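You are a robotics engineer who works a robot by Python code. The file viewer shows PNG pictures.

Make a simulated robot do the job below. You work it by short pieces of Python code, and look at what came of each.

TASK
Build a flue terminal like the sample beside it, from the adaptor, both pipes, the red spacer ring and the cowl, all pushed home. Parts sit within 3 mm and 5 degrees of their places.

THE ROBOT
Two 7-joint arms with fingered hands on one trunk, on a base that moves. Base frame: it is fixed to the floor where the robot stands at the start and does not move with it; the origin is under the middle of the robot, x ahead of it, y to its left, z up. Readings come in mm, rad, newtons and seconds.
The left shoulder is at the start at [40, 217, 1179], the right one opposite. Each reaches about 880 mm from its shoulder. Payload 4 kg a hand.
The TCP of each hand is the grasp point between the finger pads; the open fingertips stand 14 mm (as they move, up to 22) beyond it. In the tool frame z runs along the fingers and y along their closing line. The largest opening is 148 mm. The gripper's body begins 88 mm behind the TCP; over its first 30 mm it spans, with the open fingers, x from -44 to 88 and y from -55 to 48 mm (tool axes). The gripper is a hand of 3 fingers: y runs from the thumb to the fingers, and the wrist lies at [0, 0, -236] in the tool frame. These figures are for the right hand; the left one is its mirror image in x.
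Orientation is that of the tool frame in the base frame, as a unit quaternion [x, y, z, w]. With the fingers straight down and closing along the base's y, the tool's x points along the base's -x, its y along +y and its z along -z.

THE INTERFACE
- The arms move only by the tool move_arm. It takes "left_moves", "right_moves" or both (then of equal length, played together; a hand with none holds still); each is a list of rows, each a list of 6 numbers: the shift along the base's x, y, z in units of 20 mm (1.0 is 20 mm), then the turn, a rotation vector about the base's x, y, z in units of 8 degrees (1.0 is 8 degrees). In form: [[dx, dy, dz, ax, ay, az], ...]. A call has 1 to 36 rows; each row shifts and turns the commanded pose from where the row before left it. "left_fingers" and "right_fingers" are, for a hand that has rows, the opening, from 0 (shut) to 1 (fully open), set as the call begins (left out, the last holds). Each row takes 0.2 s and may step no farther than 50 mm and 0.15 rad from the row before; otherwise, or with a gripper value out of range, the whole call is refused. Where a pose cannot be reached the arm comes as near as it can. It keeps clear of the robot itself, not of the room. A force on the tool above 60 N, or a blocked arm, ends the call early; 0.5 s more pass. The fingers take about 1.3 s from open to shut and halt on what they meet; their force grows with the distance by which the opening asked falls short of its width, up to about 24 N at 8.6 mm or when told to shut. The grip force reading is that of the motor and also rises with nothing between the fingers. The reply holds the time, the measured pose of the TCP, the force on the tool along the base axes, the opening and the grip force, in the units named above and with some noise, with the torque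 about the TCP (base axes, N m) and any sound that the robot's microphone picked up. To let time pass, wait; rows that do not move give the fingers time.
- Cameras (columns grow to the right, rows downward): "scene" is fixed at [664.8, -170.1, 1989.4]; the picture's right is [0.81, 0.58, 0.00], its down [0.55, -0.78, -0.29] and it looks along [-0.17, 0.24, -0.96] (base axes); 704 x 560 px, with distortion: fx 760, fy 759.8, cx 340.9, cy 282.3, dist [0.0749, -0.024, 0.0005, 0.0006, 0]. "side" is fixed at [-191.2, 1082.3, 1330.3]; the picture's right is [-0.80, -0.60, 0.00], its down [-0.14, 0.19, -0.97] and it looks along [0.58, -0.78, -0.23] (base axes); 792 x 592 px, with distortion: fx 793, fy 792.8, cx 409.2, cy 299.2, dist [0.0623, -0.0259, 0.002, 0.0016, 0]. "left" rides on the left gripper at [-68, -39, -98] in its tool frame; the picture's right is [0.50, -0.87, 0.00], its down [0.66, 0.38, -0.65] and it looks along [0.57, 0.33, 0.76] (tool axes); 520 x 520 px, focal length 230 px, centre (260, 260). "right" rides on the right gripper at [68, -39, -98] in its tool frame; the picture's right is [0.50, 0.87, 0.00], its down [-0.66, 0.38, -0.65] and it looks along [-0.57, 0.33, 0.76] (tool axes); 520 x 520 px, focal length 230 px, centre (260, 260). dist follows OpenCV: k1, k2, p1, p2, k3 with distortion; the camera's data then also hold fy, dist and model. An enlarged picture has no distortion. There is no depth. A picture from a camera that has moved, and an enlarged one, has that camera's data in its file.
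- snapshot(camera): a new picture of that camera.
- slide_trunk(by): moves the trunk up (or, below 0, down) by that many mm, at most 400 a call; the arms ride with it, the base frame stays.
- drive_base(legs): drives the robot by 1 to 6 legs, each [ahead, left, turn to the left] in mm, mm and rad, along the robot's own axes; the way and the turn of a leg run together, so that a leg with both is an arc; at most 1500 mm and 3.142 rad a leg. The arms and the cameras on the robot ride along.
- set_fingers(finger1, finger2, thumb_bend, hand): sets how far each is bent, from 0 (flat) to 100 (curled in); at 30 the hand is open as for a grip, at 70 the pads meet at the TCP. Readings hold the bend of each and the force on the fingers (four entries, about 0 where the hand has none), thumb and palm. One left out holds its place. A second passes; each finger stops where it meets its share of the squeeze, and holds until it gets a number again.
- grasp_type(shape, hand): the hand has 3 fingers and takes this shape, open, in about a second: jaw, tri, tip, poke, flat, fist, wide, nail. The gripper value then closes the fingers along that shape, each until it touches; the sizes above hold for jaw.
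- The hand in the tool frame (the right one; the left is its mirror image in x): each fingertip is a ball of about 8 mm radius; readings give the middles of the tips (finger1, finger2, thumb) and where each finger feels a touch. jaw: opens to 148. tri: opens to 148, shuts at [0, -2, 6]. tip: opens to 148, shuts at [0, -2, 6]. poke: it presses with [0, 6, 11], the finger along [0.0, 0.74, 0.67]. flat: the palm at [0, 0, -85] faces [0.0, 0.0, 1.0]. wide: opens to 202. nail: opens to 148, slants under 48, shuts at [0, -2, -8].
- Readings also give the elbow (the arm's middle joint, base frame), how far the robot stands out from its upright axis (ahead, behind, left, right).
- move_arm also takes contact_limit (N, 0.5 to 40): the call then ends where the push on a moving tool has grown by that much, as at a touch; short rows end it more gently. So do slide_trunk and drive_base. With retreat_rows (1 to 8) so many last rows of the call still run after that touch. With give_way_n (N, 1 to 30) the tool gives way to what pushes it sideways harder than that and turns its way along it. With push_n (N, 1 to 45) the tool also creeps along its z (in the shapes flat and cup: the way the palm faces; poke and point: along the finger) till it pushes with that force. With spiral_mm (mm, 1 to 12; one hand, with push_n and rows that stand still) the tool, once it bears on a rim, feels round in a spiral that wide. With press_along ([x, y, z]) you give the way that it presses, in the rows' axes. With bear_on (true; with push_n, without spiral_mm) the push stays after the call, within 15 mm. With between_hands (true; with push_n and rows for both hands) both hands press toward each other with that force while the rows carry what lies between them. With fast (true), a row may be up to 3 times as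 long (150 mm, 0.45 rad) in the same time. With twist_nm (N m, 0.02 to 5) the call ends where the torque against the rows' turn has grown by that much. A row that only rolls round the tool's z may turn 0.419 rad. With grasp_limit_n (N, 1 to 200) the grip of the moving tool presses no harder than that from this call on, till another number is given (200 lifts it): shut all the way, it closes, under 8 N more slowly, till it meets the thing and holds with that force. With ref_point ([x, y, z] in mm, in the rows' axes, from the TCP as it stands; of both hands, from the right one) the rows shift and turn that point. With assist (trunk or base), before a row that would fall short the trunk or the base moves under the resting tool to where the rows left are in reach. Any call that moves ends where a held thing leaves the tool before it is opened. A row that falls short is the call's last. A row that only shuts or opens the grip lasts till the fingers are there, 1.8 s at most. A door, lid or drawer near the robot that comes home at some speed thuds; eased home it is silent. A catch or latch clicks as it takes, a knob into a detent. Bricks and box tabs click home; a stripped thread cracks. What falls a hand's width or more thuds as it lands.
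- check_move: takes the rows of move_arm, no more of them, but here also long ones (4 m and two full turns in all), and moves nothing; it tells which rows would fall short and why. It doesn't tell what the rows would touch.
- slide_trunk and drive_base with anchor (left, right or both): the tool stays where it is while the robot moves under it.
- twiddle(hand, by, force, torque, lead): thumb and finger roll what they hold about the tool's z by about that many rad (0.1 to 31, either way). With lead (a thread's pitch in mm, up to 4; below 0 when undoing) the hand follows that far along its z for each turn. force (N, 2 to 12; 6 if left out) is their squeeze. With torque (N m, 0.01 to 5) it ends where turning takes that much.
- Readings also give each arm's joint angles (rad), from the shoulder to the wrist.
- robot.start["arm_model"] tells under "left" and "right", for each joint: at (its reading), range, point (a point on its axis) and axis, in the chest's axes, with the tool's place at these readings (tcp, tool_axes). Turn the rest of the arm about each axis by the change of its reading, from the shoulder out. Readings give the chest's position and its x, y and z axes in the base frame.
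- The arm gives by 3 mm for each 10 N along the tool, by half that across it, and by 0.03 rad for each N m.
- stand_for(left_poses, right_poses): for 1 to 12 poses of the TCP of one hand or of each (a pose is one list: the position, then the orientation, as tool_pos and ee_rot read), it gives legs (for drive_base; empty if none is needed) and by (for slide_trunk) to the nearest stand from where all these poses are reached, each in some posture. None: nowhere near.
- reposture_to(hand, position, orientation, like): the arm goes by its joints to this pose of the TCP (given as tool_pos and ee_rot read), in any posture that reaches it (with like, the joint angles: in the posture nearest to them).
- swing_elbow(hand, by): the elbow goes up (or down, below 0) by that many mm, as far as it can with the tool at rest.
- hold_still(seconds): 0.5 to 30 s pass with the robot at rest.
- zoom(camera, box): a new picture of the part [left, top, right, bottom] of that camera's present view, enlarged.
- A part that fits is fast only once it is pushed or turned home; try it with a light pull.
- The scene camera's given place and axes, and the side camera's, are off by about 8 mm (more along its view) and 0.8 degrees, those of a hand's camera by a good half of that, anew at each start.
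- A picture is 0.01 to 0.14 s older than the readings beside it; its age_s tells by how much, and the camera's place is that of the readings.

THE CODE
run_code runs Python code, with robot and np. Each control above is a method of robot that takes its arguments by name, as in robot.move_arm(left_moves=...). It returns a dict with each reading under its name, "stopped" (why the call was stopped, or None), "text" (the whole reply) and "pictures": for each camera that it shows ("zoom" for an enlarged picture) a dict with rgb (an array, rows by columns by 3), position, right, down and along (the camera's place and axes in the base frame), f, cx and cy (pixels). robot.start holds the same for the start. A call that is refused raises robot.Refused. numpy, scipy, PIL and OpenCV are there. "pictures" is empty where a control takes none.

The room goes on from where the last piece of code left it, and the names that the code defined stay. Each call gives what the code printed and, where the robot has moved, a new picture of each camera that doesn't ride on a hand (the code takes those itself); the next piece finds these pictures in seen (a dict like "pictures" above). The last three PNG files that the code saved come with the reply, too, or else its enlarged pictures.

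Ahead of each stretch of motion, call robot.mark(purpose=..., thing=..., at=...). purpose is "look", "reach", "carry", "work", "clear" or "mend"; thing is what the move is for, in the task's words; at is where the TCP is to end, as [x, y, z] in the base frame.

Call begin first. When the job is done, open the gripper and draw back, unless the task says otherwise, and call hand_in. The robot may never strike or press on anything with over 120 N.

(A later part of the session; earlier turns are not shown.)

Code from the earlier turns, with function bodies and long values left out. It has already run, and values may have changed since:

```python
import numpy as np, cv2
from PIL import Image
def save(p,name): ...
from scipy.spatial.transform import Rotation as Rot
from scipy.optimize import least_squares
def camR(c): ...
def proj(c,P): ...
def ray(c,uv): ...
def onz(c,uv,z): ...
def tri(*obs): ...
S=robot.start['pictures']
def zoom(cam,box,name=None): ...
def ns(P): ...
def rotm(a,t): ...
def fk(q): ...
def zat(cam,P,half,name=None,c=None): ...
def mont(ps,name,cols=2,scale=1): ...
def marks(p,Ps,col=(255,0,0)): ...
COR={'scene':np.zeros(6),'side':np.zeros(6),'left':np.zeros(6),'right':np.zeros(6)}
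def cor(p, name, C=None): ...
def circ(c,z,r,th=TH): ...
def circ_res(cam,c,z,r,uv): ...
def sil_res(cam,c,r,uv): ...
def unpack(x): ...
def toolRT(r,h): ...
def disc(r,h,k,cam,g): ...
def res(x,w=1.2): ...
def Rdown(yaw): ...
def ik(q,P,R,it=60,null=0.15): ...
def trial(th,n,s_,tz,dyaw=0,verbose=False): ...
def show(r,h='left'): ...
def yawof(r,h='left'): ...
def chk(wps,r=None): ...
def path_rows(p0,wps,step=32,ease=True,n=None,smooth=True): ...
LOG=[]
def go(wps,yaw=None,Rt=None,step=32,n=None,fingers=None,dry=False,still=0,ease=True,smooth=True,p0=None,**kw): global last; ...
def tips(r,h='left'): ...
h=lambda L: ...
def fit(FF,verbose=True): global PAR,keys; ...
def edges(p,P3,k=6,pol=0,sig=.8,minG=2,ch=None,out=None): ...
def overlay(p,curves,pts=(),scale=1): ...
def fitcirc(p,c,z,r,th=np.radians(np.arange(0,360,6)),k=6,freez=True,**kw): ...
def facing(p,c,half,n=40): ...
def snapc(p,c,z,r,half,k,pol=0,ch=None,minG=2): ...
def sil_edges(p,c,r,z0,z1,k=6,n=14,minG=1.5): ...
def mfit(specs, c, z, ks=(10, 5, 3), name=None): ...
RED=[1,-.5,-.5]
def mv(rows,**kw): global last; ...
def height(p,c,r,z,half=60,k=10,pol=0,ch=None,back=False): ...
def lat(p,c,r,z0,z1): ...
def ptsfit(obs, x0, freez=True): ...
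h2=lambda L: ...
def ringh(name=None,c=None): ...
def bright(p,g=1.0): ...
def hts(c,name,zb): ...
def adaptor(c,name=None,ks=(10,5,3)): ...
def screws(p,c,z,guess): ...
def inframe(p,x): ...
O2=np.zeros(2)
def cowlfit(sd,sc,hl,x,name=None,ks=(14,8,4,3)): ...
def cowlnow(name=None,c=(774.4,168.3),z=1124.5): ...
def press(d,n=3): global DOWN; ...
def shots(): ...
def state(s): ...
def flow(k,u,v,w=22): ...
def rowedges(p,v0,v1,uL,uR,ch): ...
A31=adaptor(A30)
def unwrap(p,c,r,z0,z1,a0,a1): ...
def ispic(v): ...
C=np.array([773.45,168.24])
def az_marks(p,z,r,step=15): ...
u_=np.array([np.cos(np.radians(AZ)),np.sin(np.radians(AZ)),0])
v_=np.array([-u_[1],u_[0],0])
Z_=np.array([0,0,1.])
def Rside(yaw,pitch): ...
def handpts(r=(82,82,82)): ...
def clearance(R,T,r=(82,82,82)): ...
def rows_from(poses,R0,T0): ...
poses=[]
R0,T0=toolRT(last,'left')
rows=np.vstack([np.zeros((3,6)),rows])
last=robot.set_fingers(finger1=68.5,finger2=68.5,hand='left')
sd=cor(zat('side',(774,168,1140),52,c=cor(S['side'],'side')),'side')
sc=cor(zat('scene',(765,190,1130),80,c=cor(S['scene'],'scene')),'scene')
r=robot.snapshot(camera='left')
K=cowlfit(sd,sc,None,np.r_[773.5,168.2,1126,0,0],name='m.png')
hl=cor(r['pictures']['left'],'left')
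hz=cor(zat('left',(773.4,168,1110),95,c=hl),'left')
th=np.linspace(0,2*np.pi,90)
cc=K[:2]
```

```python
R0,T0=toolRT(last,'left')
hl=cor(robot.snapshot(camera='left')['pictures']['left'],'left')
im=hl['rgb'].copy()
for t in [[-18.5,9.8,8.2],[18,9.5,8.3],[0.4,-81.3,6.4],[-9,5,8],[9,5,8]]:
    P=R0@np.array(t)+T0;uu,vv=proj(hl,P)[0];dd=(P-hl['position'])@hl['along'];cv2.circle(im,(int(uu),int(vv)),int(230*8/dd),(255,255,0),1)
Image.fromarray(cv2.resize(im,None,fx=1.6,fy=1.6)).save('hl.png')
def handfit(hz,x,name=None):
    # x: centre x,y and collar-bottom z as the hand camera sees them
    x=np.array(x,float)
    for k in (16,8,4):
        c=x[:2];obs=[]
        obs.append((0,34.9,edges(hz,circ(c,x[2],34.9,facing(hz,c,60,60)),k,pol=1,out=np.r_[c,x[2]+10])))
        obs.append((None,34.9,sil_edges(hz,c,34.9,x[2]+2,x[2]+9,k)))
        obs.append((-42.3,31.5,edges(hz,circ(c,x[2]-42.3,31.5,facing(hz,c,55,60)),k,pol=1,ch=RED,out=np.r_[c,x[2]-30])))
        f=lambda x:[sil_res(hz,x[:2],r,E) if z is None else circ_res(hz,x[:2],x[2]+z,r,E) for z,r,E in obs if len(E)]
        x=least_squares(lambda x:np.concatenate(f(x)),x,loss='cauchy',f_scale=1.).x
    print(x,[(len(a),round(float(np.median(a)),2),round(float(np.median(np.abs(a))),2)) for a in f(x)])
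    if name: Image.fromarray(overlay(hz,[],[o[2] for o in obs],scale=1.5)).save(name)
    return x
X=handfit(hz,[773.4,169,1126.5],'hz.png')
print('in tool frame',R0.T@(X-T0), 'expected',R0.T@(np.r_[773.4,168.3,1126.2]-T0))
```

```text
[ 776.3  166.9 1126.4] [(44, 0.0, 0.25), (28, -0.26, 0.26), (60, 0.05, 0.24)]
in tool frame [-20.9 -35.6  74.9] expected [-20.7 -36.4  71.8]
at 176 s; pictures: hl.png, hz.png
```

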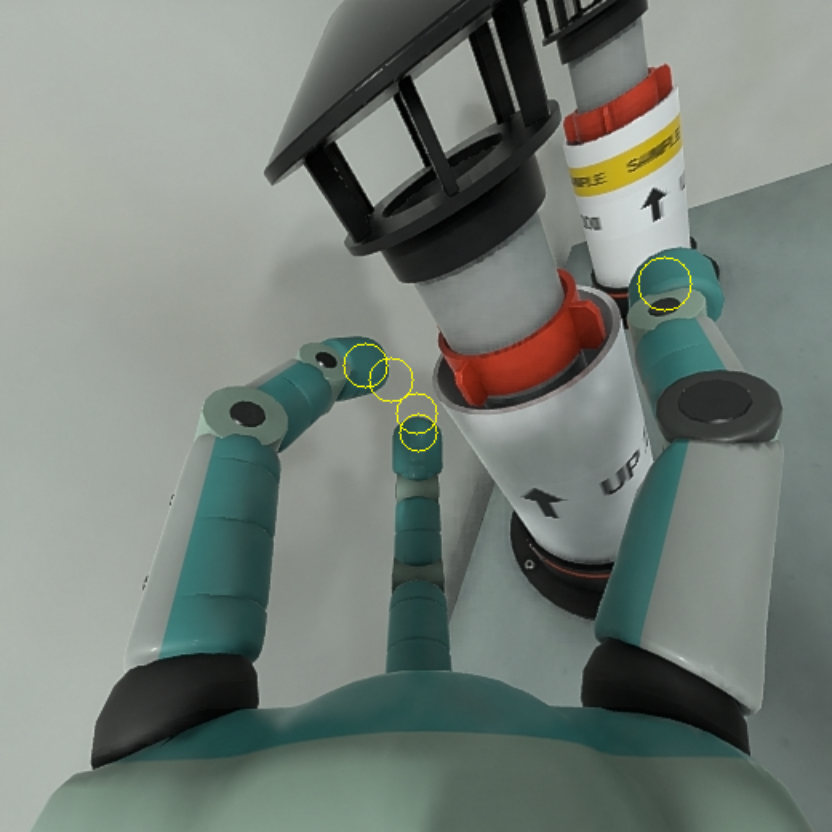

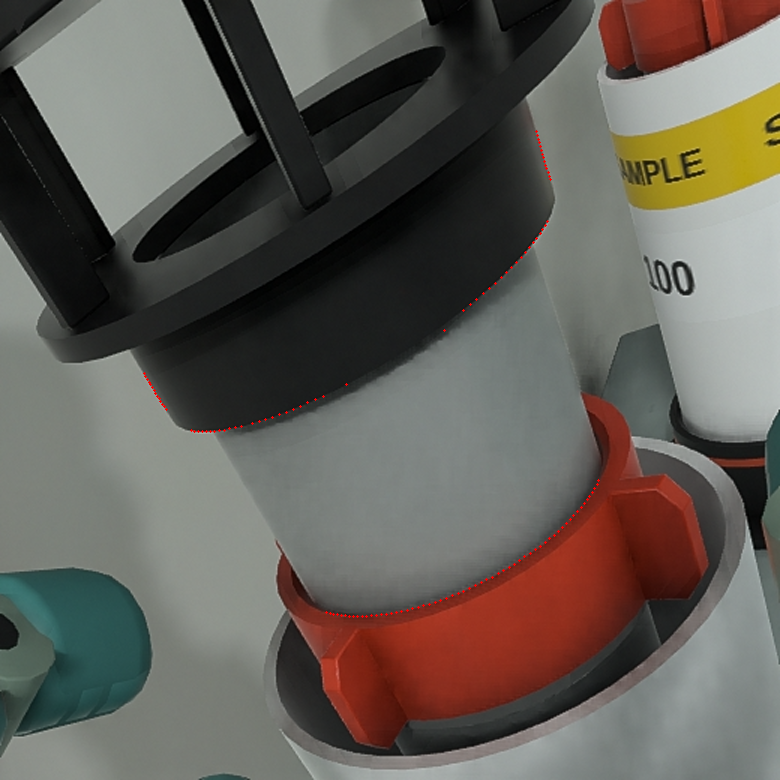

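```python
def toolray(p,uv):
    d=(uv[0]-p['cx'])/p['f']*np.array(p['right'])+(uv[1]-p['cy'])/p['f']*np.array(p['down'])+np.array(p['along'])
    return R0.T@(np.array(p['position'])-T0),R0.T@d
for ang,pts in [(150,[(243,413),(325,360),(366,366)]),(270,[(722,400),(665,307)])]:
    dr=np.array([np.cos(np.radians(ang)),np.sin(np.radians(ang)),0]);nn=np.array([-dr[1],dr[0],0])
    for k,uv in enumerate(pts):
        o,d=toolray(hl,(np.array(uv)+.5)/1.6-.5);sg=np.sign(o@nn);off=10 if k<2 else 0
        t=(sg*off-o@nn)/(d@nn);P=o+t*d;print(ang,'r,z',round(P@dr,1),round(P[2],1))
hz2=zoom('left',[130,160,290,320],'hz2.png')
```

```text
150 r,z 47.0 -40.7
150 r,z 35.2 -11.6
150 r,z 20.5 9.7
270 r,z 65.8 -47.9
270 r,z 71.2 -17.1
at 176 s; pictures: hz2.png
```

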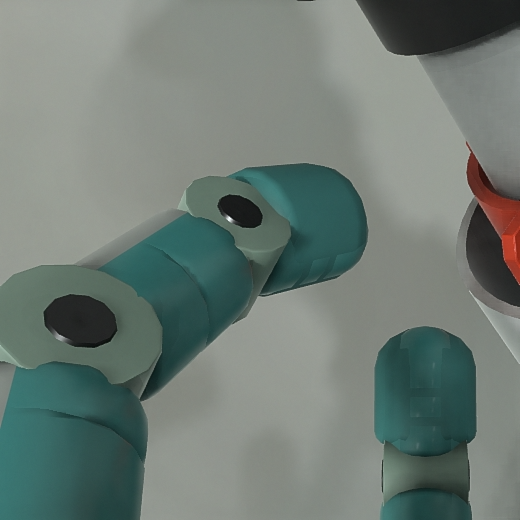

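```python
for i in [2,3,4,5,6,7,11,13,14,15,16,17,21,22,23,24,25,26,27,28,29,30,41,42,43,44,47,50,51,52,53,54,55,56,57,62,63,64,65]:
    r=LOG[i];t=np.array(r['left_fingertips']);c=r.get('left_touch')
    try: d=np.round(np.array(c,float)[:,2]-t[:,2],1)
    except Exception: d=c
    R,T=toolRT(r,'left')
    print(i,r['time'],'z',r['left_tool_pos'][2],'F',r['left_ft_force'],'ff',[r['left_finger forces'][k] for k in (0,1,4)],'tip r',np.round(np.hypot(t[:,0],t[:,1]),1),'tipz',np.round((t@R.T+T)[:,2],1),'touch dz',d,r['stopped'])
```

```text
2 17.5 z 1095.7 F [-0.6, 0.4, -2.8] ff [22.8, 21.2, 21.3] tip r [55.7 52.7 54.1] tipz [1089.8 1089.8 1090. ] touch dz [-0.2 -0.2  0.1] None
3 20.7 z 1053.1 F [0.1, 0.9, -1.4] ff [22.9, 21.8, 20.5] tip r [55.7 52.7 54.1] tipz [1047.2 1047.3 1047.3] touch dz [-0.7 -0.3 -0.4] None
4 22.2 z 1048.9 F [1.0, 5.4, 21.9] ff [23.4, 24.2, 19.5] tip r [56.7 53.7 52.2] tipz [1043.2 1042.5 1042.2] touch dz [-0.4  0.1 -0.5] None
5 23.7 z 1049.2 F [-0.3, 4.8, 13.6] ff [23.3, 24.1, 20.0] tip r [55.5 53.7 52.2] tipz [1043.4 1042.8 1042.5] touch dz [ 0.3  0.5 -0.7] None
6 25.4 z 1052.3 F [-0.7, -0.4, -6.4] ff [22.5, 21.2, 21.0] tip r [57.6 53.2 53.8] tipz [1046.1 1045.5 1046.2] touch dz [ 0.  -0.5  0.1] None
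7 26.2 z 1049.3 F [0.6, 2.0, 0.3] ff [22.6, 21.5, 20.4] tip r [57.6 53.2 53.8] tipz [1043.1 1042.5 1043.3] touch dz [-0.8 -1.2  0.7] None
11 37.1 z 1122.4 F [0.7, -0.9, 0.1] ff [17.2, 17.4, 17.6] tip r [34.5 35.8 32.9] tipz [1117.5 1117.3 1117.4] touch dz [ 0.3 -0.2 -0.7] None
13 46.1 z 1174.6 F [0.8, -0.2, -0.4] ff [20.7, 20.7, 23.2] tip r [32.8 35.5 32.9] tipz [1170.8 1169.5 1169.7] touch dz [ 1.8  0.5 -0.6] None
14 49.4 z 1130.4 F [0.0, -1.0, 1.7] ff [20.5, 21.8, 24.0] tip r [32.8 35.5 32.9] tipz [1126.7 1125.2 1125.6] touch dz [ 1.3  0.1 -0.6] None
15 50.7 z 1127.2 F [3.9, 2.2, 21.6] ff [24.3, 25.4, 23.4] tip r [34.5 34.8 32.7] tipz [1122.9 1121.7 1122.5] touch dz [0.4 0.7 0.4] None
16 52.4 z 1128.7 F [-0.7, -2.6, -0.5] ff [21.7, 22.0, 23.6] tip r [34.5 34.8 33.6] tipz [1124.2 1123.4 1124.2] touch dz [0.5 0.4 0.4] None
17 53.5 z 1129.1 F [-0.8, -1.3, -5.4] ff [21.4, 21.9, 22.6] tip r [34.5 34.8 33.6] tipz [1124.6 1123.8 1124.6] touch dz [1.1 0.3 0. ] None
21 65.2 z 877.0 F [-0.4, 0.4, -0.2] ff [21.5, 21.2, 21.3] tip r [39.8 38.7 40.2] tipz [870.6 872.2 871.6] touch dz [-0.2 -0.1  0.2] None
22 70.0 z 1174.2 F [0.1, 0.3, -0.2] ff [22.2, 20.9, 19.9] tip r [39.8 38.7 40.2] tipz [1168.  1169.  1168.9] touch dz [-0.2  0.  -1. ] None
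23 74.8 z 1077.6 F [0.0, 0.7, 0.1] ff [23.9, 21.6, 19.8] tip r [39.8 39.7 38.8] tipz [1071.4 1072.6 1072.1] touch dz [-0.2  0.3 -0.1] None
24 76.1 z 1074.6 F [1.0, 3.8, 23.7] ff [25.6, 24.7, 22.0] tip r [40.6 38.4 38.8] tipz [1070.9 1069.6 1068.9] touch dz [ 0.4  0.5 -1. ] None
25 77.5 z 1073.7 F [1.6, 4.3, 35.0] ff [26.5, 25.6, 22.4] tip r [40.6 39.2 38.2] tipz [1070.  1069.  1069.7] touch dz [0.5 0.3 0.6] None
26 79.6 z 1077.9 F [-0.4, 1.3, -0.8] ff [22.1, 21.1, 21.7] tip r [40.6 38.9 39.7] tipz [1073.8 1073.  1073.6] touch dz [ 0.6  0.2 -0.1] None
27 80.7 z 1094.8 F [-0.3, -0.2, 0.1] ff [22.2, 21.1, 21.8] tip r [39.8 38.9 39.7] tipz [1089.8 1089.9 1090.5] touch dz [0.3 0.8 0.8] None
28 82.1 z 1077.7 F [-0.2, 1.2, -0.1] ff [22.9, 21.0, 21.8] tip r [39.8 38.9 39.7] tipz [1072.6 1072.7 1073.3] touch dz [-0.2  0.2  0. ] None
29 84.1 z 1072.6 F [2.3, 6.3, 38.0] ff [26.8, 26.0, 21.9] tip r [40.2 39.1 37.7] tipz [1069.3 1067.3 1069.2] touch dz [-0.3 -0.3  0.5] None
30 85.7 z 1073.2 F [-0.2, 2.1, 3.7] ff [22.5, 21.3, 21.3] tip r [41.  38.8 38.9] tipz [1067.7 1067.6 1068.2] touch dz [-1.5 -0.2 -0.3] None
41 109.2 z 918.5 F [-0.6, -0.6, -0.6] ff [20.0, 19.5, 20.7] tip r [57.4 59.6 61.3] tipz [913.1 912.9 912. ] touch dz [-2.3 -2.7 -2.4] None
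42 113.6 z 1214.2 F [0.4, -0.2, -1.4] ff [20.4, 18.6, 22.3] tip r [57.6 58.7 61.9] tipz [1208.1 1207.9 1207.8] touch dz [-2.7 -3.1 -2.4] None
43 116.3 z 1184.7 F [0.8, -0.2, 1.3] ff [20.7, 19.0, 23.7] tip r [56.7 58.3 61.9] tipz [1177.7 1178.1 1179.9] touch dz [-3.4 -3.1 -2.7] None
44 118.1 z 1170.7 F [-0.4, -2.5, 1.5] ff [22.3, 17.7, 26.1] tip r [45.2 48.2 58.5] tipz [1165.6 1164.6 1168.9] touch dz [-15.8 -17.2 -13.3] None
47 122.8 z 1187.4 F [-0.6, 1.4, 0.9] ff [20.2, 20.8, 20.3] tip r [59.9 58.5 61. ] tipz [1181.6 1181.9 1181.2] touch dz [ 0.3  0.4 -0.1] None
50 127.4 z 1188.8 F [-0.1, -0.7, 1.5] ff [21.7, 20.8, 21.6] tip r [61.3 59.5 60.4] tipz [1183.8 1182.5 1181.9] touch dz [ 1.  -0.4 -1.5] None
51 128.5 z 1187.4 F [0.1, 0.4, 8.4] ff [22.0, 20.9, 21.4] tip r [61.3 59.5 60.4] tipz [1182.3 1181.  1180.7] touch dz [ 0.6 -0.3 -1.1] None
52 129.4 z 1187.2 F [0.4, 1.0, 12.3] ff [22.3, 21.2, 21.5] tip r [61.3 59.5 60.4] tipz [1182.2 1180.7 1180.5] touch dz [ 0.5 -0.5 -0.7] None
53 130.3 z 1187.0 F [0.3, 0.6, 17.4] ff [22.5, 21.7, 21.5] tip r [61.3 59.5 60.4] tipz [1182.  1180.5 1180.3] touch dz [ 0.5 -0.3 -0.3] None
54 131.2 z 1187.5 F [0.8, 1.6, 18.6] ff [22.8, 21.9, 21.4] tip r [61.3 59.5 60.4] tipz [1182.6 1180.9 1180.8] touch dz [ 0.7 -0.1 -1.1] None
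55 132.1 z 1187.3 F [0.7, 2.3, 22.5] ff [22.9, 22.1, 21.4] tip r [61.3 59.5 60.4] tipz [1182.4 1180.6 1180.7] touch dz [ 0.7 -0.2 -1. ] None
56 133.0 z 1185.7 F [0.7, 2.1, 25.7] ff [23.1, 21.6, 21.4] tip r [61.3 59.5 60.4] tipz [1180.9 1178.9 1179.1] touch dz [ 0.2 -0.6 -0.4] None
57 135.5 z 1190.8 F [0.2, -1.6, -2.4] ff [22.4, 22.6, 22.2] tip r [61.3 58.5 60.4] tipz [1185.6 1184.7 1184.1] touch dz [ 0.6  0.5 -2.7] None
62 145.6 z 1186.7 F [-1.0, 0.8, 11.7] ff [21.8, 21.5, 22.2] tip r [61.3 58.8 60.4] tipz [1181.5 1179.8 1180.3] touch dz [ 0.8 -0.4 -3.2] None
63 146.5 z 1186.4 F [1.1, 0.7, 18.2] ff [22.6, 21.6, 21.7] tip r [61.3 57.8 60.4] tipz [1181.3 1180.3 1180. ] touch dz [ 1.   1.1 -3.2] None
64 147.4 z 1186.2 F [0.2, 0.5, 21.5] ff [22.7, 21.7, 21.6] tip r [61.3 57.8 60.4] tipz [1181.1 1180.  1179.9] touch dz [ 1.1 -0.5 -2.7] None
65 148.8 z 1178.2 F [-1.6, -0.8, 9.6] ff [18.3, 17.9, 22.2] tip r [58.3 53.9 59.2] tipz [1171.5 1172.4 1175. ] touch dz [-8.1 -7.7 -4.7] None
at 176 s; pictures: none, as the robot has not moved
```

```python
robot.mark(purpose='mend',thing='inner pipe',at=[790.0,197.0,1114.5])
last=robot.set_fingers(finger1=45,finger2=70,hand='left');LOG.append(last);show(last)
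print(tips(last))
hl=robot.snapshot(camera='left')['pictures']['left'];Image.fromarray(cv2.resize(hl['rgb'],None,fx=1.6,fy=1.6)).save('hl.png')
```

```text
stopped None t 177.1
{'tool_pos': [741.8, 242.4, 1105.6], 'ee_rot': [0.242, 0.665, -0.242, 0.664], 'ft_force': [-0.1, 0.9, -0.2], 'mean force': [0.01, -0.17, -0.02], 'moment': [-0.01, 0.02, -0.01], 'finger_gap': 102.7, 'finger_force': 0.1, 'shape': 'fingers', 'bend': [46.0, 70.0, 33.0], 'finger forces': [0.0, 0.0, 0.1, 0.0, 0.1, 0.0], 'fingertips': [[-45.9, 26.6, 5.7], [6.7, 3.7, 5.3], [0.4, -81.3, 6.4]], 'joint angles': [2.646, 2.55, -2.197, 1.712, -1.351, 0.637, -2.868], 'elbow': [289.2, 427.0, 1065.0]}
chest [15.0, 70.0, 1328.7] [9.9, 72.3, -0.839] [-500.0, 5.0]
[[ 763.3  259.1 1151.5]
 [ 748.2  241.8 1098.9]
 [ 694.4  176.  1105.2]]
at 177 s; pictures: scene, side, hl.png
```

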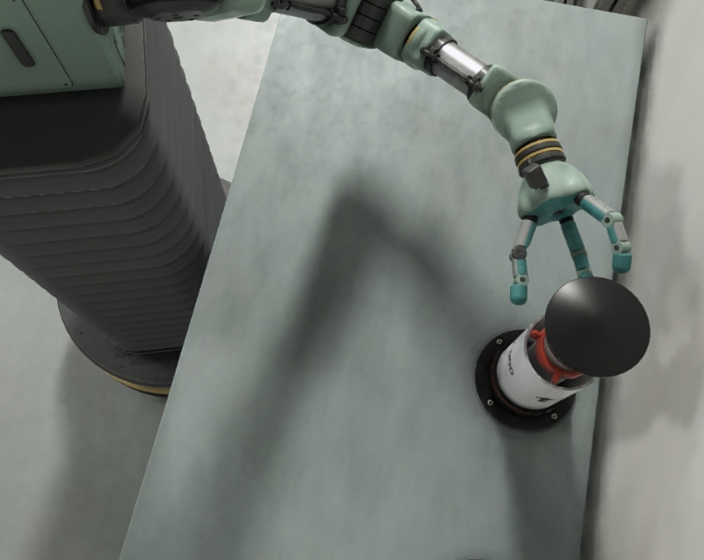

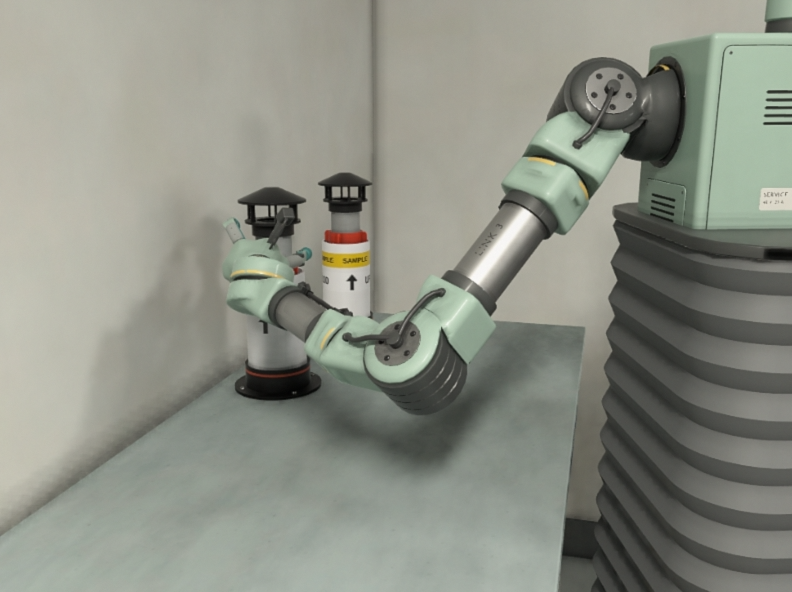

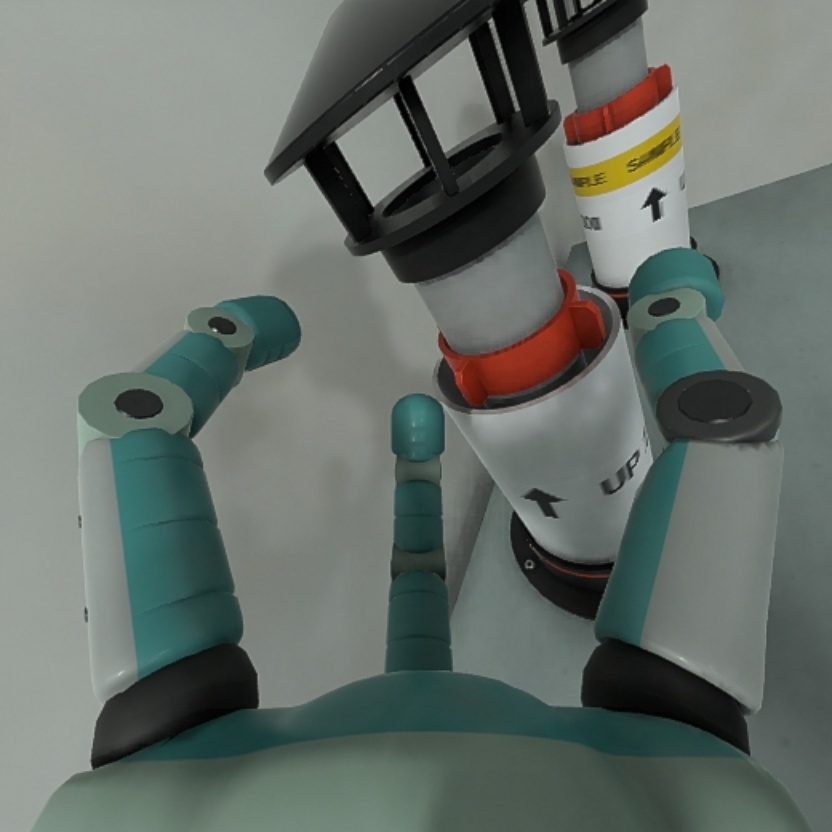

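```python
st=[(10,1,3.5),(16,1,4),(16,0.3,1.5),(12,0,0),(8,0,0),(5,-1.5,0),(0,-3,0)]
rows=[a*u_+b*v_+c*Z_ for a,b,c in st]+[np.zeros(3)]*2
mv(rows,contact_limit=3)
R0,T0=toolRT(last,'left');print(tips(last))
hl=cor(robot.snapshot(camera='left')['pictures']['left'],'left');Image.fromarray(cv2.resize(hl['rgb'],None,fx=1.6,fy=1.6)).save('hl.png')
print('pipe in tool frame (fixed cams)',R0.T@(np.r_[773.4,168.3,1126.2]-T0))
sc=cor(zat('scene',(765,180,1120),70,'sc.png',c=cor(S['scene'],'scene')),'scene')
```

```text
stopped None t 180.6
{'tool_pos': [792.1, 197.8, 1114.5], 'ee_rot': [0.242, 0.665, -0.243, 0.663], 'ft_force': [-0.9, -0.5, -0.7], 'mean force': [0.13, -0.2, 0.08], 'moment': [-0.02, 0.01, 0.01], 'finger_gap': 103.5, 'finger_force': 0.0, 'shape': 'fingers', 'bend': [45.0, 70.0, 33.0], 'finger forces': [0.0, 0.1, 0.0, 0.0, 0.0, 0.0], 'fingertips': [[-46.8, 27.2, 6.2], [6.7, 3.7, 5.3], [0.4, -81.3, 6.4]], 'joint angles': [2.773, 2.429, -2.356, 1.625, -1.398, 0.522, -2.754], 'elbow': [340.5, 411.1, 1078.3]}
chest [15.3, 69.8, 1328.7] [9.9, 72.3, -0.839] [-500.0, 5.0]
  > left joints allow a turn about the tool's z of: [0.175, -6.283]
[[ 814.5  214.6 1161.2]
 [ 798.5  197.2 1107.8]
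 [ 744.6  131.5 1114.3]]
pipe in tool frame (fixed cams) [-11.6 -34.6   4.7]
at 181 s; pictures: scene, side, hl.png, sc.png
```

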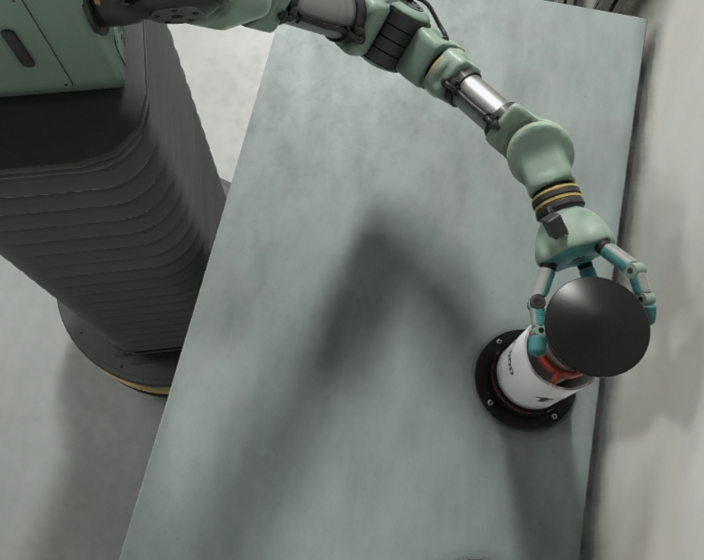

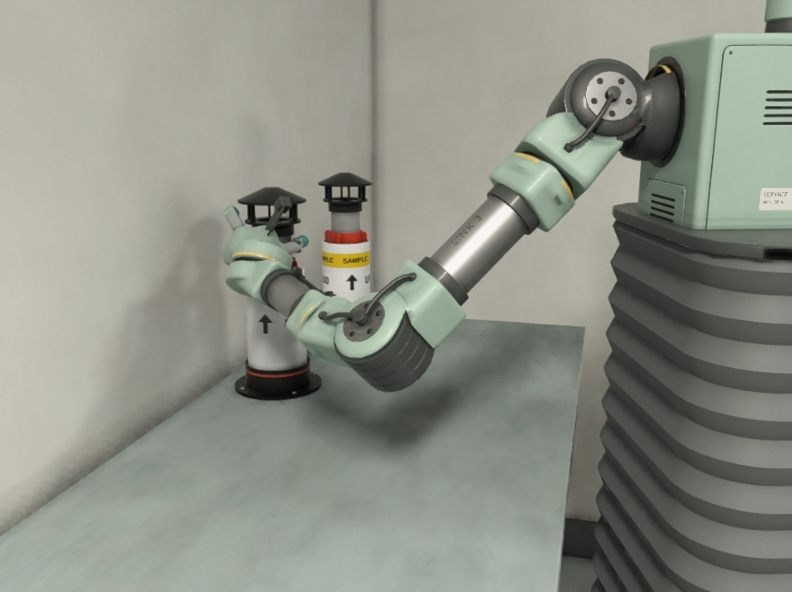

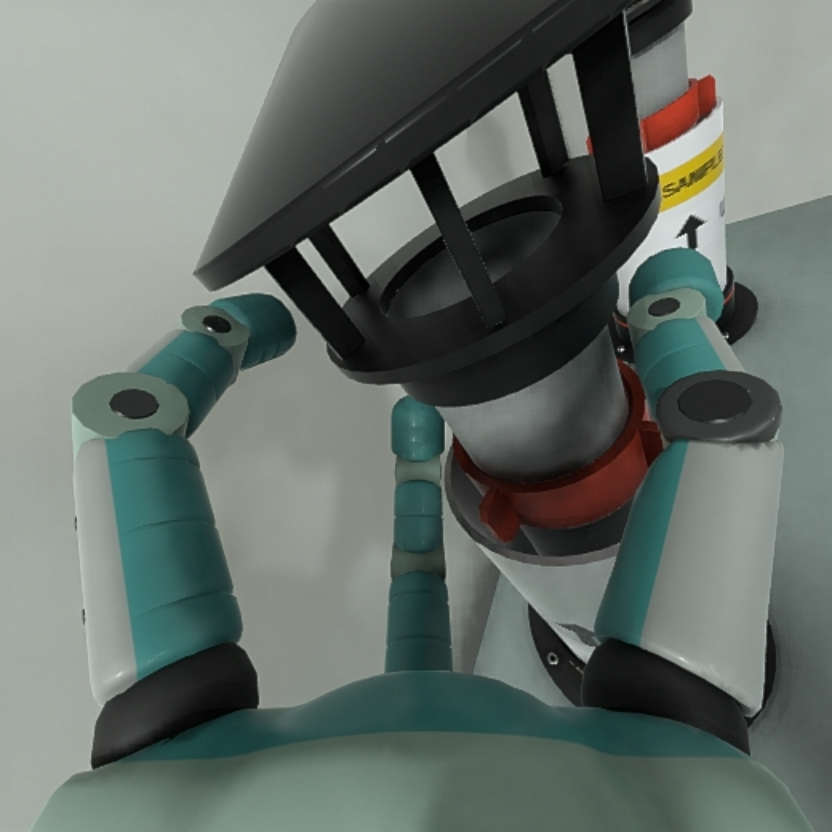

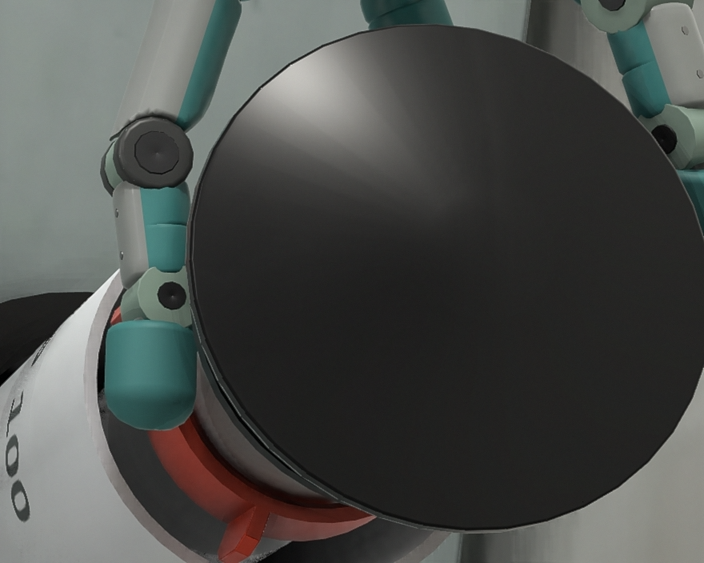

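```python
last=robot.set_fingers(finger2=75,thumb_bend=65,hand='left');LOG.append(last);show(last)
R0,T0=toolRT(last,'left');tp=tips(last);print(tp,np.hypot(tp[:,0]-773.4,tp[:,1]-168.3))
hl=cor(robot.snapshot(camera='left')['pictures']['left'],'left');Image.fromarray(cv2.resize(hl['rgb'],None,fx=1.6,fy=1.6)).save('hl.png')
```

```text
stopped None t 181.7
{'tool_pos': [791.8, 197.4, 1113.2], 'ee_rot': [0.24, 0.666, -0.244, 0.663], 'ft_force': [-1.5, -0.9, -0.7], 'mean force': [-0.66, -0.84, 0.37], 'moment': [-0.19, 0.13, -0.02], 'finger_gap': 80.1, 'finger_force': 17.8, 'shape': 'fingers', 'bend': [45.0, 70.0, 54.0], 'finger forces': [0.0, 17.0, 0.0, 0.1, 19.6, 0.0], 'fingertips': [[-46.8, 27.2, 6.2], [3.7, 13.0, 4.2], [0.1, -56.4, 11.2]], 'touch': [None, [1.6, 8.9, 4.8], [0.2, -50.4, 7.6]], 'joint angles': [2.772, 2.431, -2.356, 1.627, -1.398, 0.522, -2.751], 'elbow': [340.5, 411.1, 1078.3]}
chest [15.0, 69.5, 1328.7] [9.9, 72.3, -0.839] [-500.0, 5.0]
[[ 814.3  214.4 1159.8]
 [ 803.4  204.6 1109.4]
 [ 764.1  147.  1113.5]] [61.7 47.1 23.2]
at 182 s; pictures: scene, side, hl.png
```

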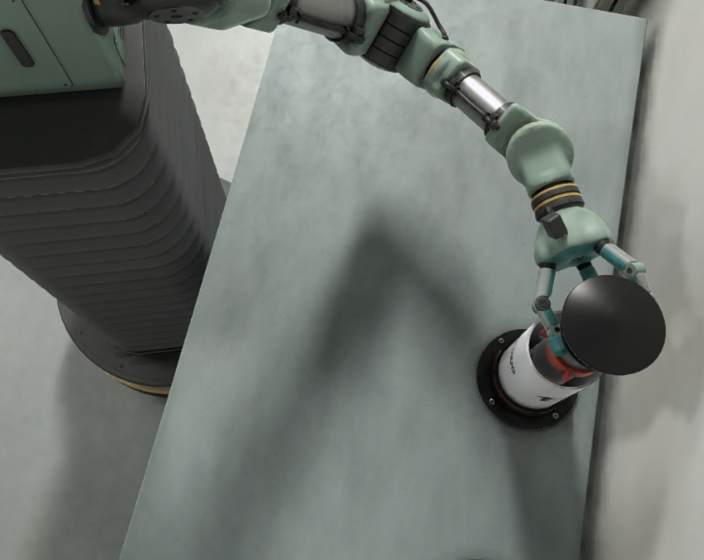

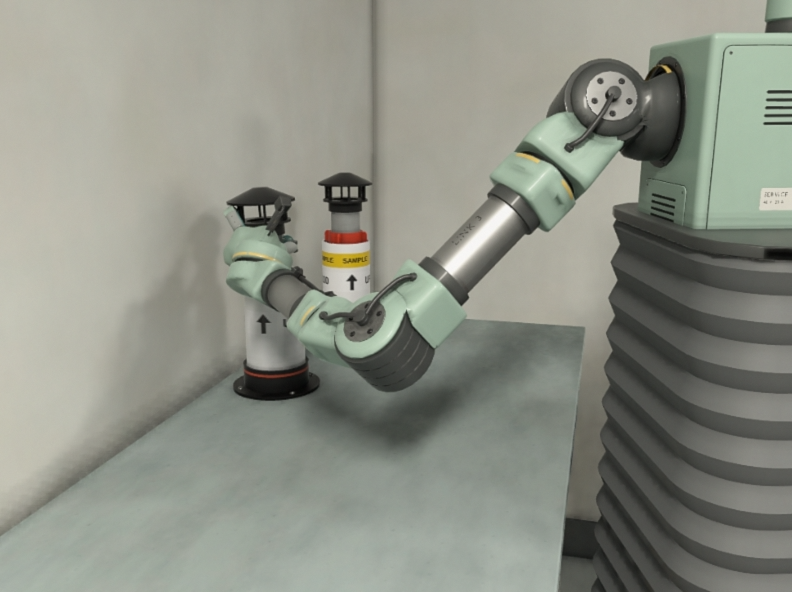

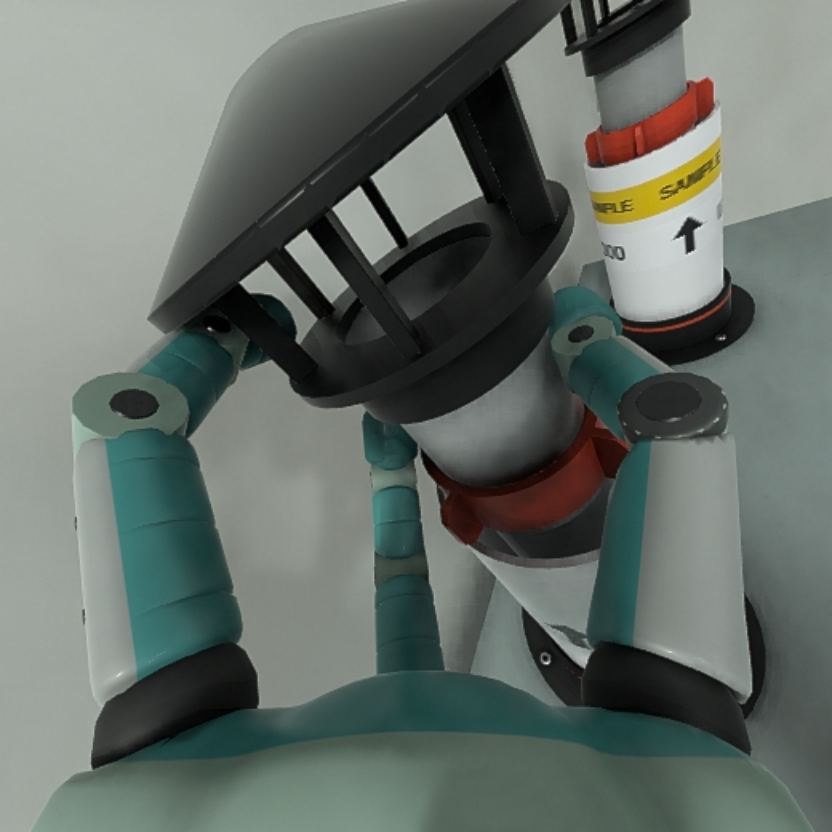

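```python
print(A31)
sd=cor(zat('side',(780,176,1140),52,c=cor(S['side'],'side')),'side');sc=cor(zat('scene',(780,176,1150),72,c=cor(S['scene'],'scene')),'scene')
bot=cor(zat('side',(774,168,890),56,c=cor(S['side'],'side')),'side');scb=cor(zat('scene',(774,168,880),60,c=cor(S['scene'],'scene')),'scene')
mont([sd,sc,bot,scb],'m.png')
```

```text
[773.4 168.2 857.5]
at 182 s; pictures: m.png
```

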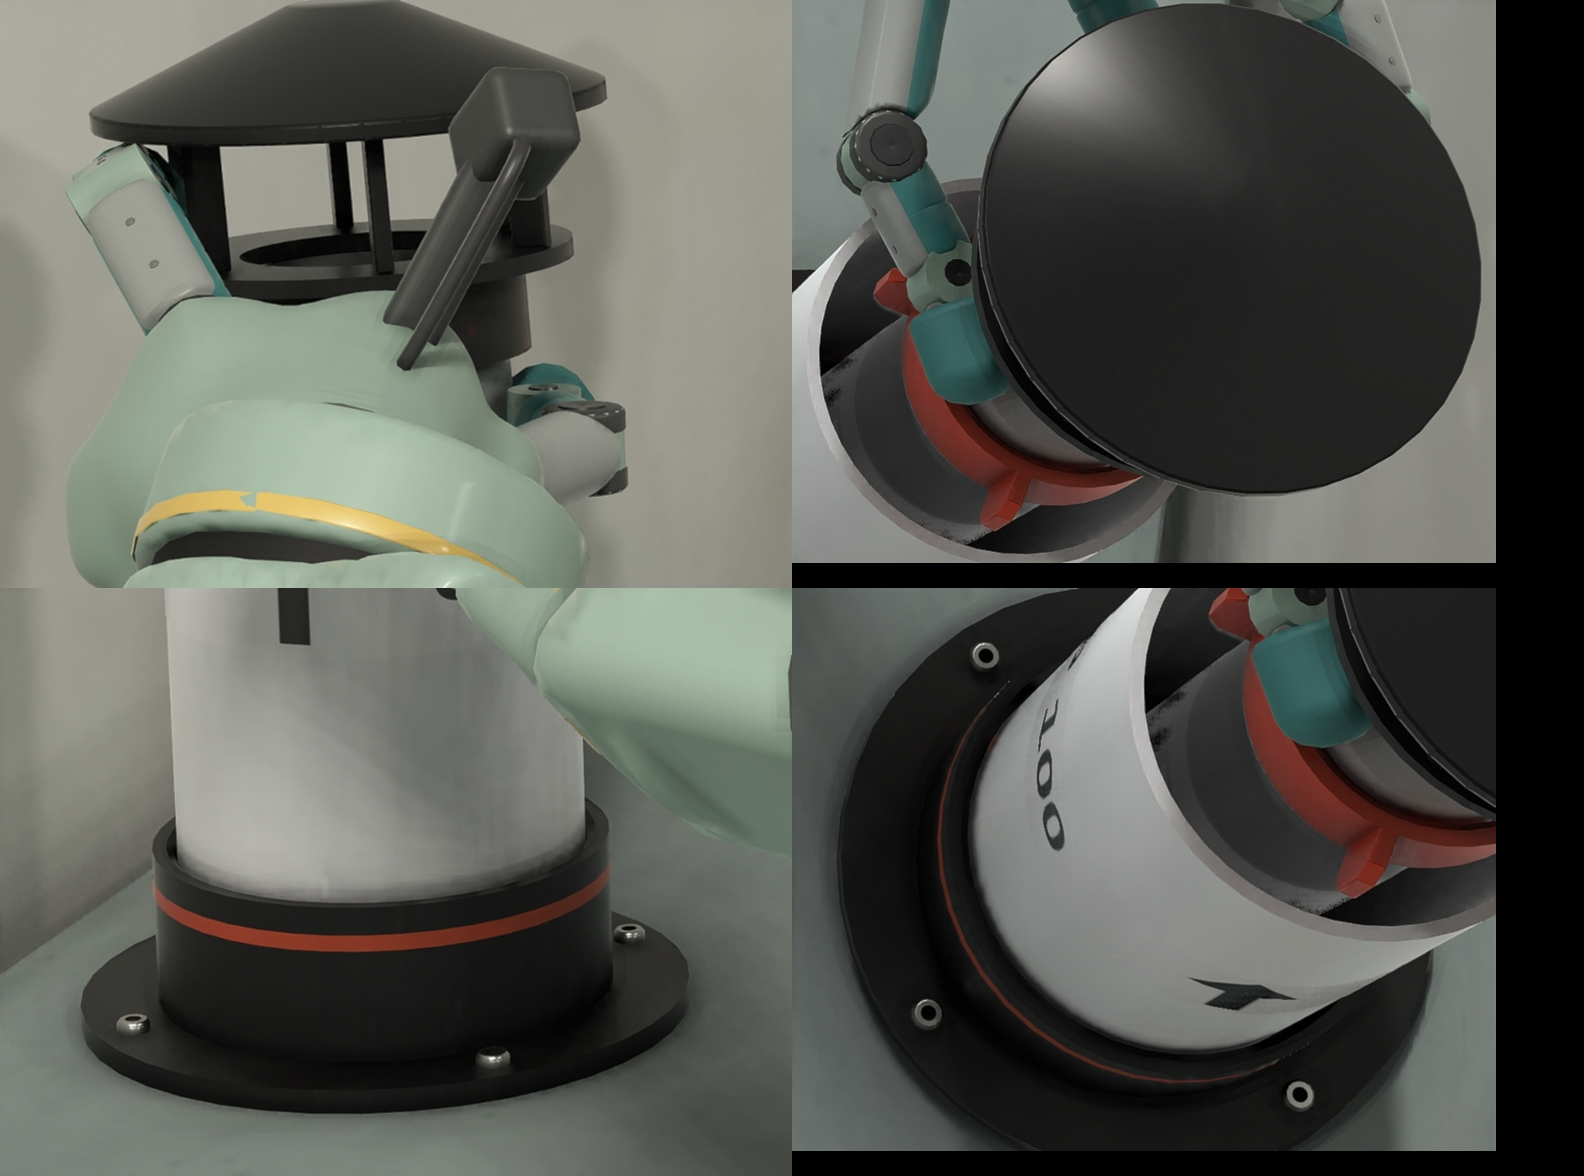

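```python
A32=adaptor(np.array([776,171,857.5]),name='a.png');print('adaptor',A32)
def hatfit(sd,sc,x,name=None,ks=(25,12,6,3)):
    x=np.array(x,float)
    for k in ks:
        a=inframe(sd,x);b=inframe(sc,x);obs=[]
        obs.append((sd,54.3,55.8,edges(a,circ(O2,54.3,55.8,facing(a,O2,88,90)),k,pol=1,out=np.r_[0,0,60],minG=6)))
        obs.append((sd,None,55.8,sil_edges(a,O2,55.8,54.6,57.2,k)))
        obs.append((sc,54.3,55.8,snapc(b,O2,54.3,55.8,75,k,1,minG=5)))
        obs.append((sc,57.5,55.8,edges(b,circ(O2,57.5,55.8,facing(b,O2,80,60)+np.pi),k,pol=1,out=np.r_[0,0,57])))
        f=lambda x:[sil_res(inframe(p,x),O2,r,E) if z is None else circ_res(inframe(p,x),O2,z,r,E) for p,z,r,E in obs if len(E)]
        x=least_squares(lambda x:np.concatenate(f(x)),x,loss='cauchy',f_scale=1.).x
    print(x,[(len(a),round(float(np.median(a)),2),round(float(np.median(np.abs(a))),2)) for a in f(x)])
    if name: mont([overlay(p,[],[o[3] for o in obs if o[0] is p]) for p in (sd,sc)],name)
    return x
K=hatfit(sd,sc,[783,179,1126.5,-2,2],'m.png')
```

```text
[775.  170.5 857.5] [(40, -0.15, 0.36), (40, 0.77, 0.77), (22, 0.08, 1.35)]
adaptor [775.  170.5 857.5]
[ 784.2  179.3 1125.9   -1.9    2.3] [(60, -0.03, 0.2), (28, 0.59, 0.62), (34, 0.5, 0.85), (55, -0.01, 0.25)]
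at 182 s; pictures: a.png, m.png
```

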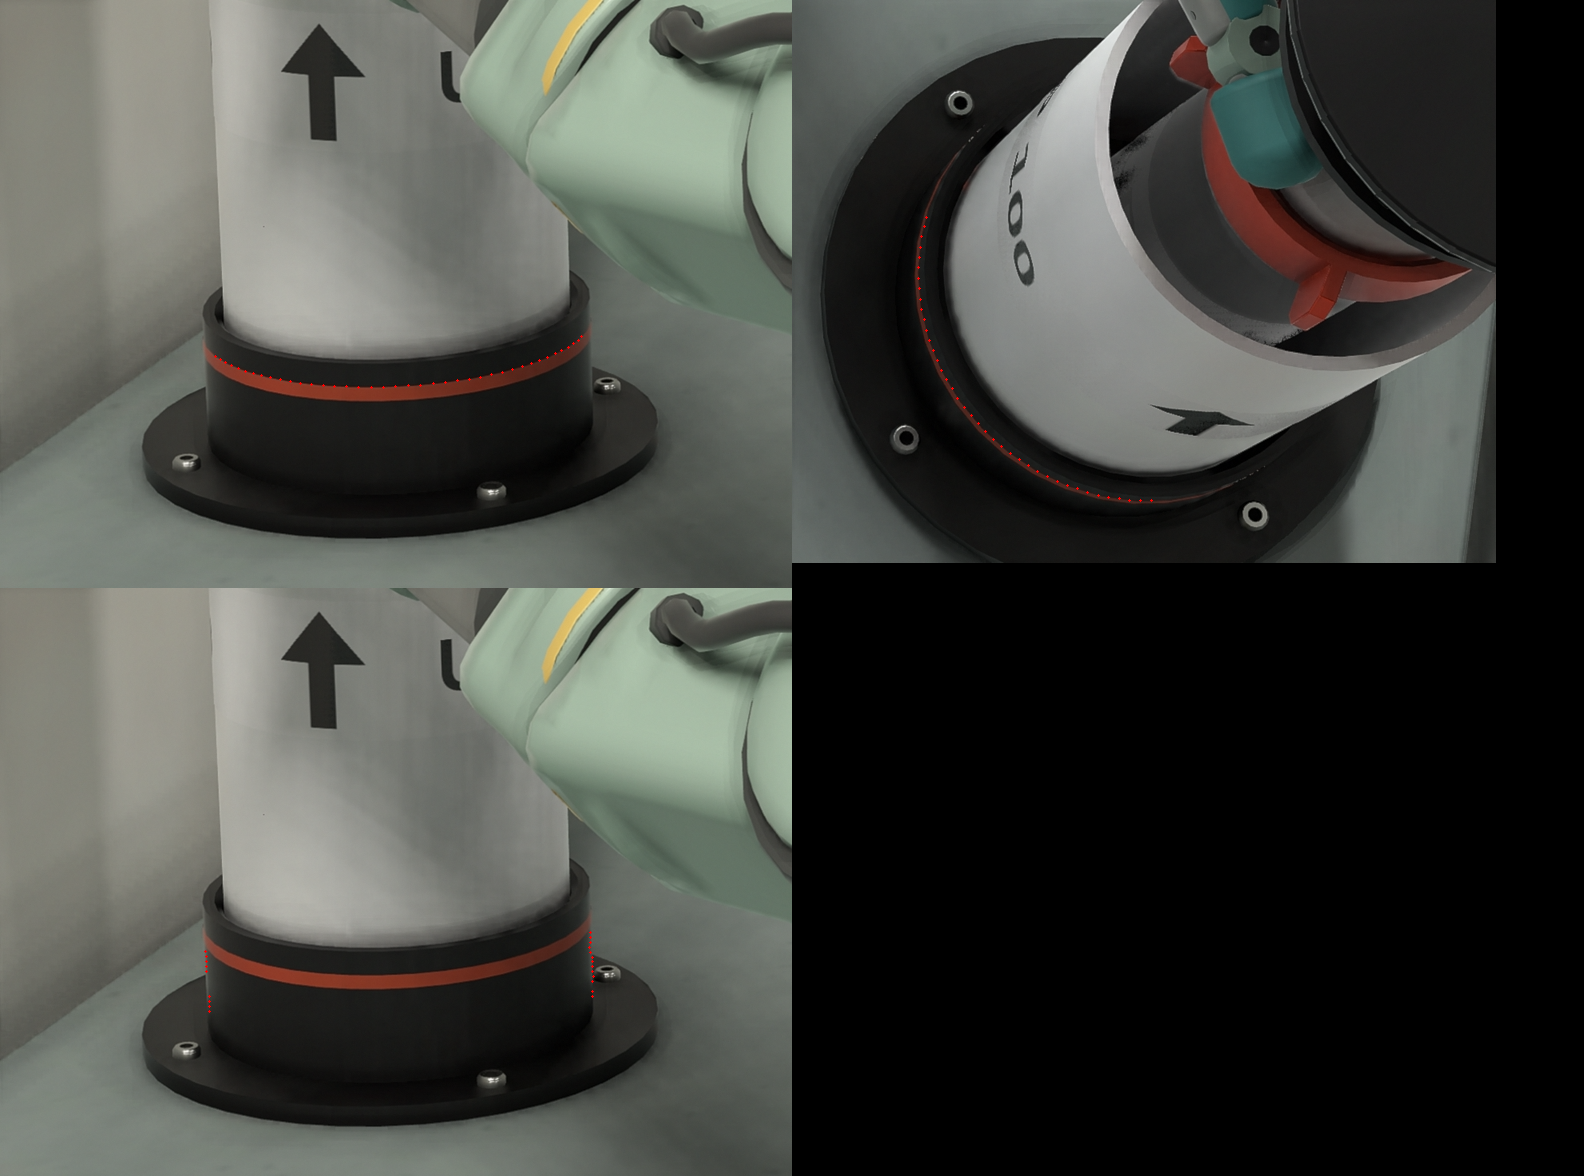

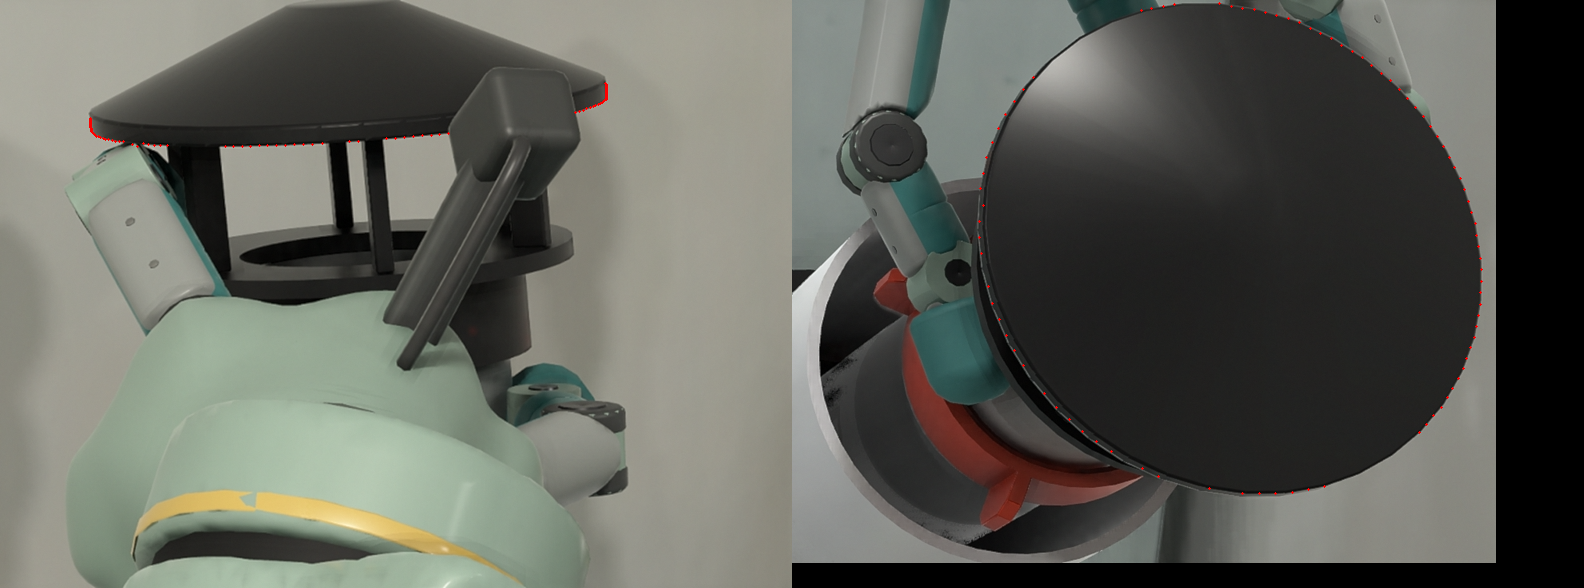

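```python
R0,T0=toolRT(last,'left');piv=np.array([775.0,170.5,865.]);rv=np.array([1.9,-2.1,0])
T1=piv+Rot.from_rotvec(np.radians(rv)).apply(T0-piv);d=T1-T0;print(d)
robot.mark(purpose='mend',thing='inner pipe',at=T1.tolist())
mv([np.r_[d,rv]*w for w in (0.2,0.3,0.3,0.2)]+[np.zeros(6)]*2)
def look2(c=(775,170.5),x=(775,170.5,1126,0,0),name='m.png'):
    sd=cor(zat('side',(c[0],c[1],1150),52,c=cor(S['side'],'side')),'side');sc=cor(zat('scene',(c[0],c[1],1160),76,c=cor(S['scene'],'scene')),'scene')
    K=hatfit(sd,sc,x,name,ks=(14,8,4,3));print('cowl bottom over bench',round(K[2]-857.6,2));return K
K=look2();A33=adaptor(A32);print('adaptor',A33)
```

```text
[-9.1 -8.3  1.2]
stopped None t 183.0
{'tool_pos': [782.8, 190.2, 1115.6], 'ee_rot': [0.256, 0.658, -0.228, 0.67], 'ft_force': [0.2, -0.9, 0.3], 'mean force': [-0.73, -0.51, -0.38], 'moment': [-0.14, 0.11, 0.02], 'finger_gap': 78.4, 'finger_force': 18.1, 'shape': 'fingers', 'bend': [45.0, 69.0, 55.0], 'finger forces': [0.0, 17.7, 0.0, 0.0, 18.8, 0.1], 'fingertips': [[-46.8, 27.2, 6.2], [3.0, 15.5, 4.3], [-0.2, -54.3, 10.8]], 'touch': [None, [3.0, 9.6, 5.2], [0.2, -48.6, 8.0]], 'joint angles': [2.754, 2.443, -2.367, 1.674, -1.424, 0.483, -2.751], 'elbow': [333.0, 416.6, 1077.6]}
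chest [15.3, 69.7, 1328.7] [9.9, 72.4, -0.839] [-500.0, 5.0]
  > left joints allow a turn about the tool's z of: [0.175, -6.283]
[ 776.4  172.4 1125.9   -0.2    0.4] [(55, 0.01, 0.23), (28, 0.6, 0.6), (39, 0.49, 1.0), (57, -0.0, 0.26)]
cowl bottom over bench 268.31
[774.8 170.4 857.7] [(40, -0.12, 0.75), (40, 0.38, 0.48), (21, -0.26, 1.92)]
adaptor [774.8 170.4 857.7]
at 183 s; pictures: scene, side, m.png
```

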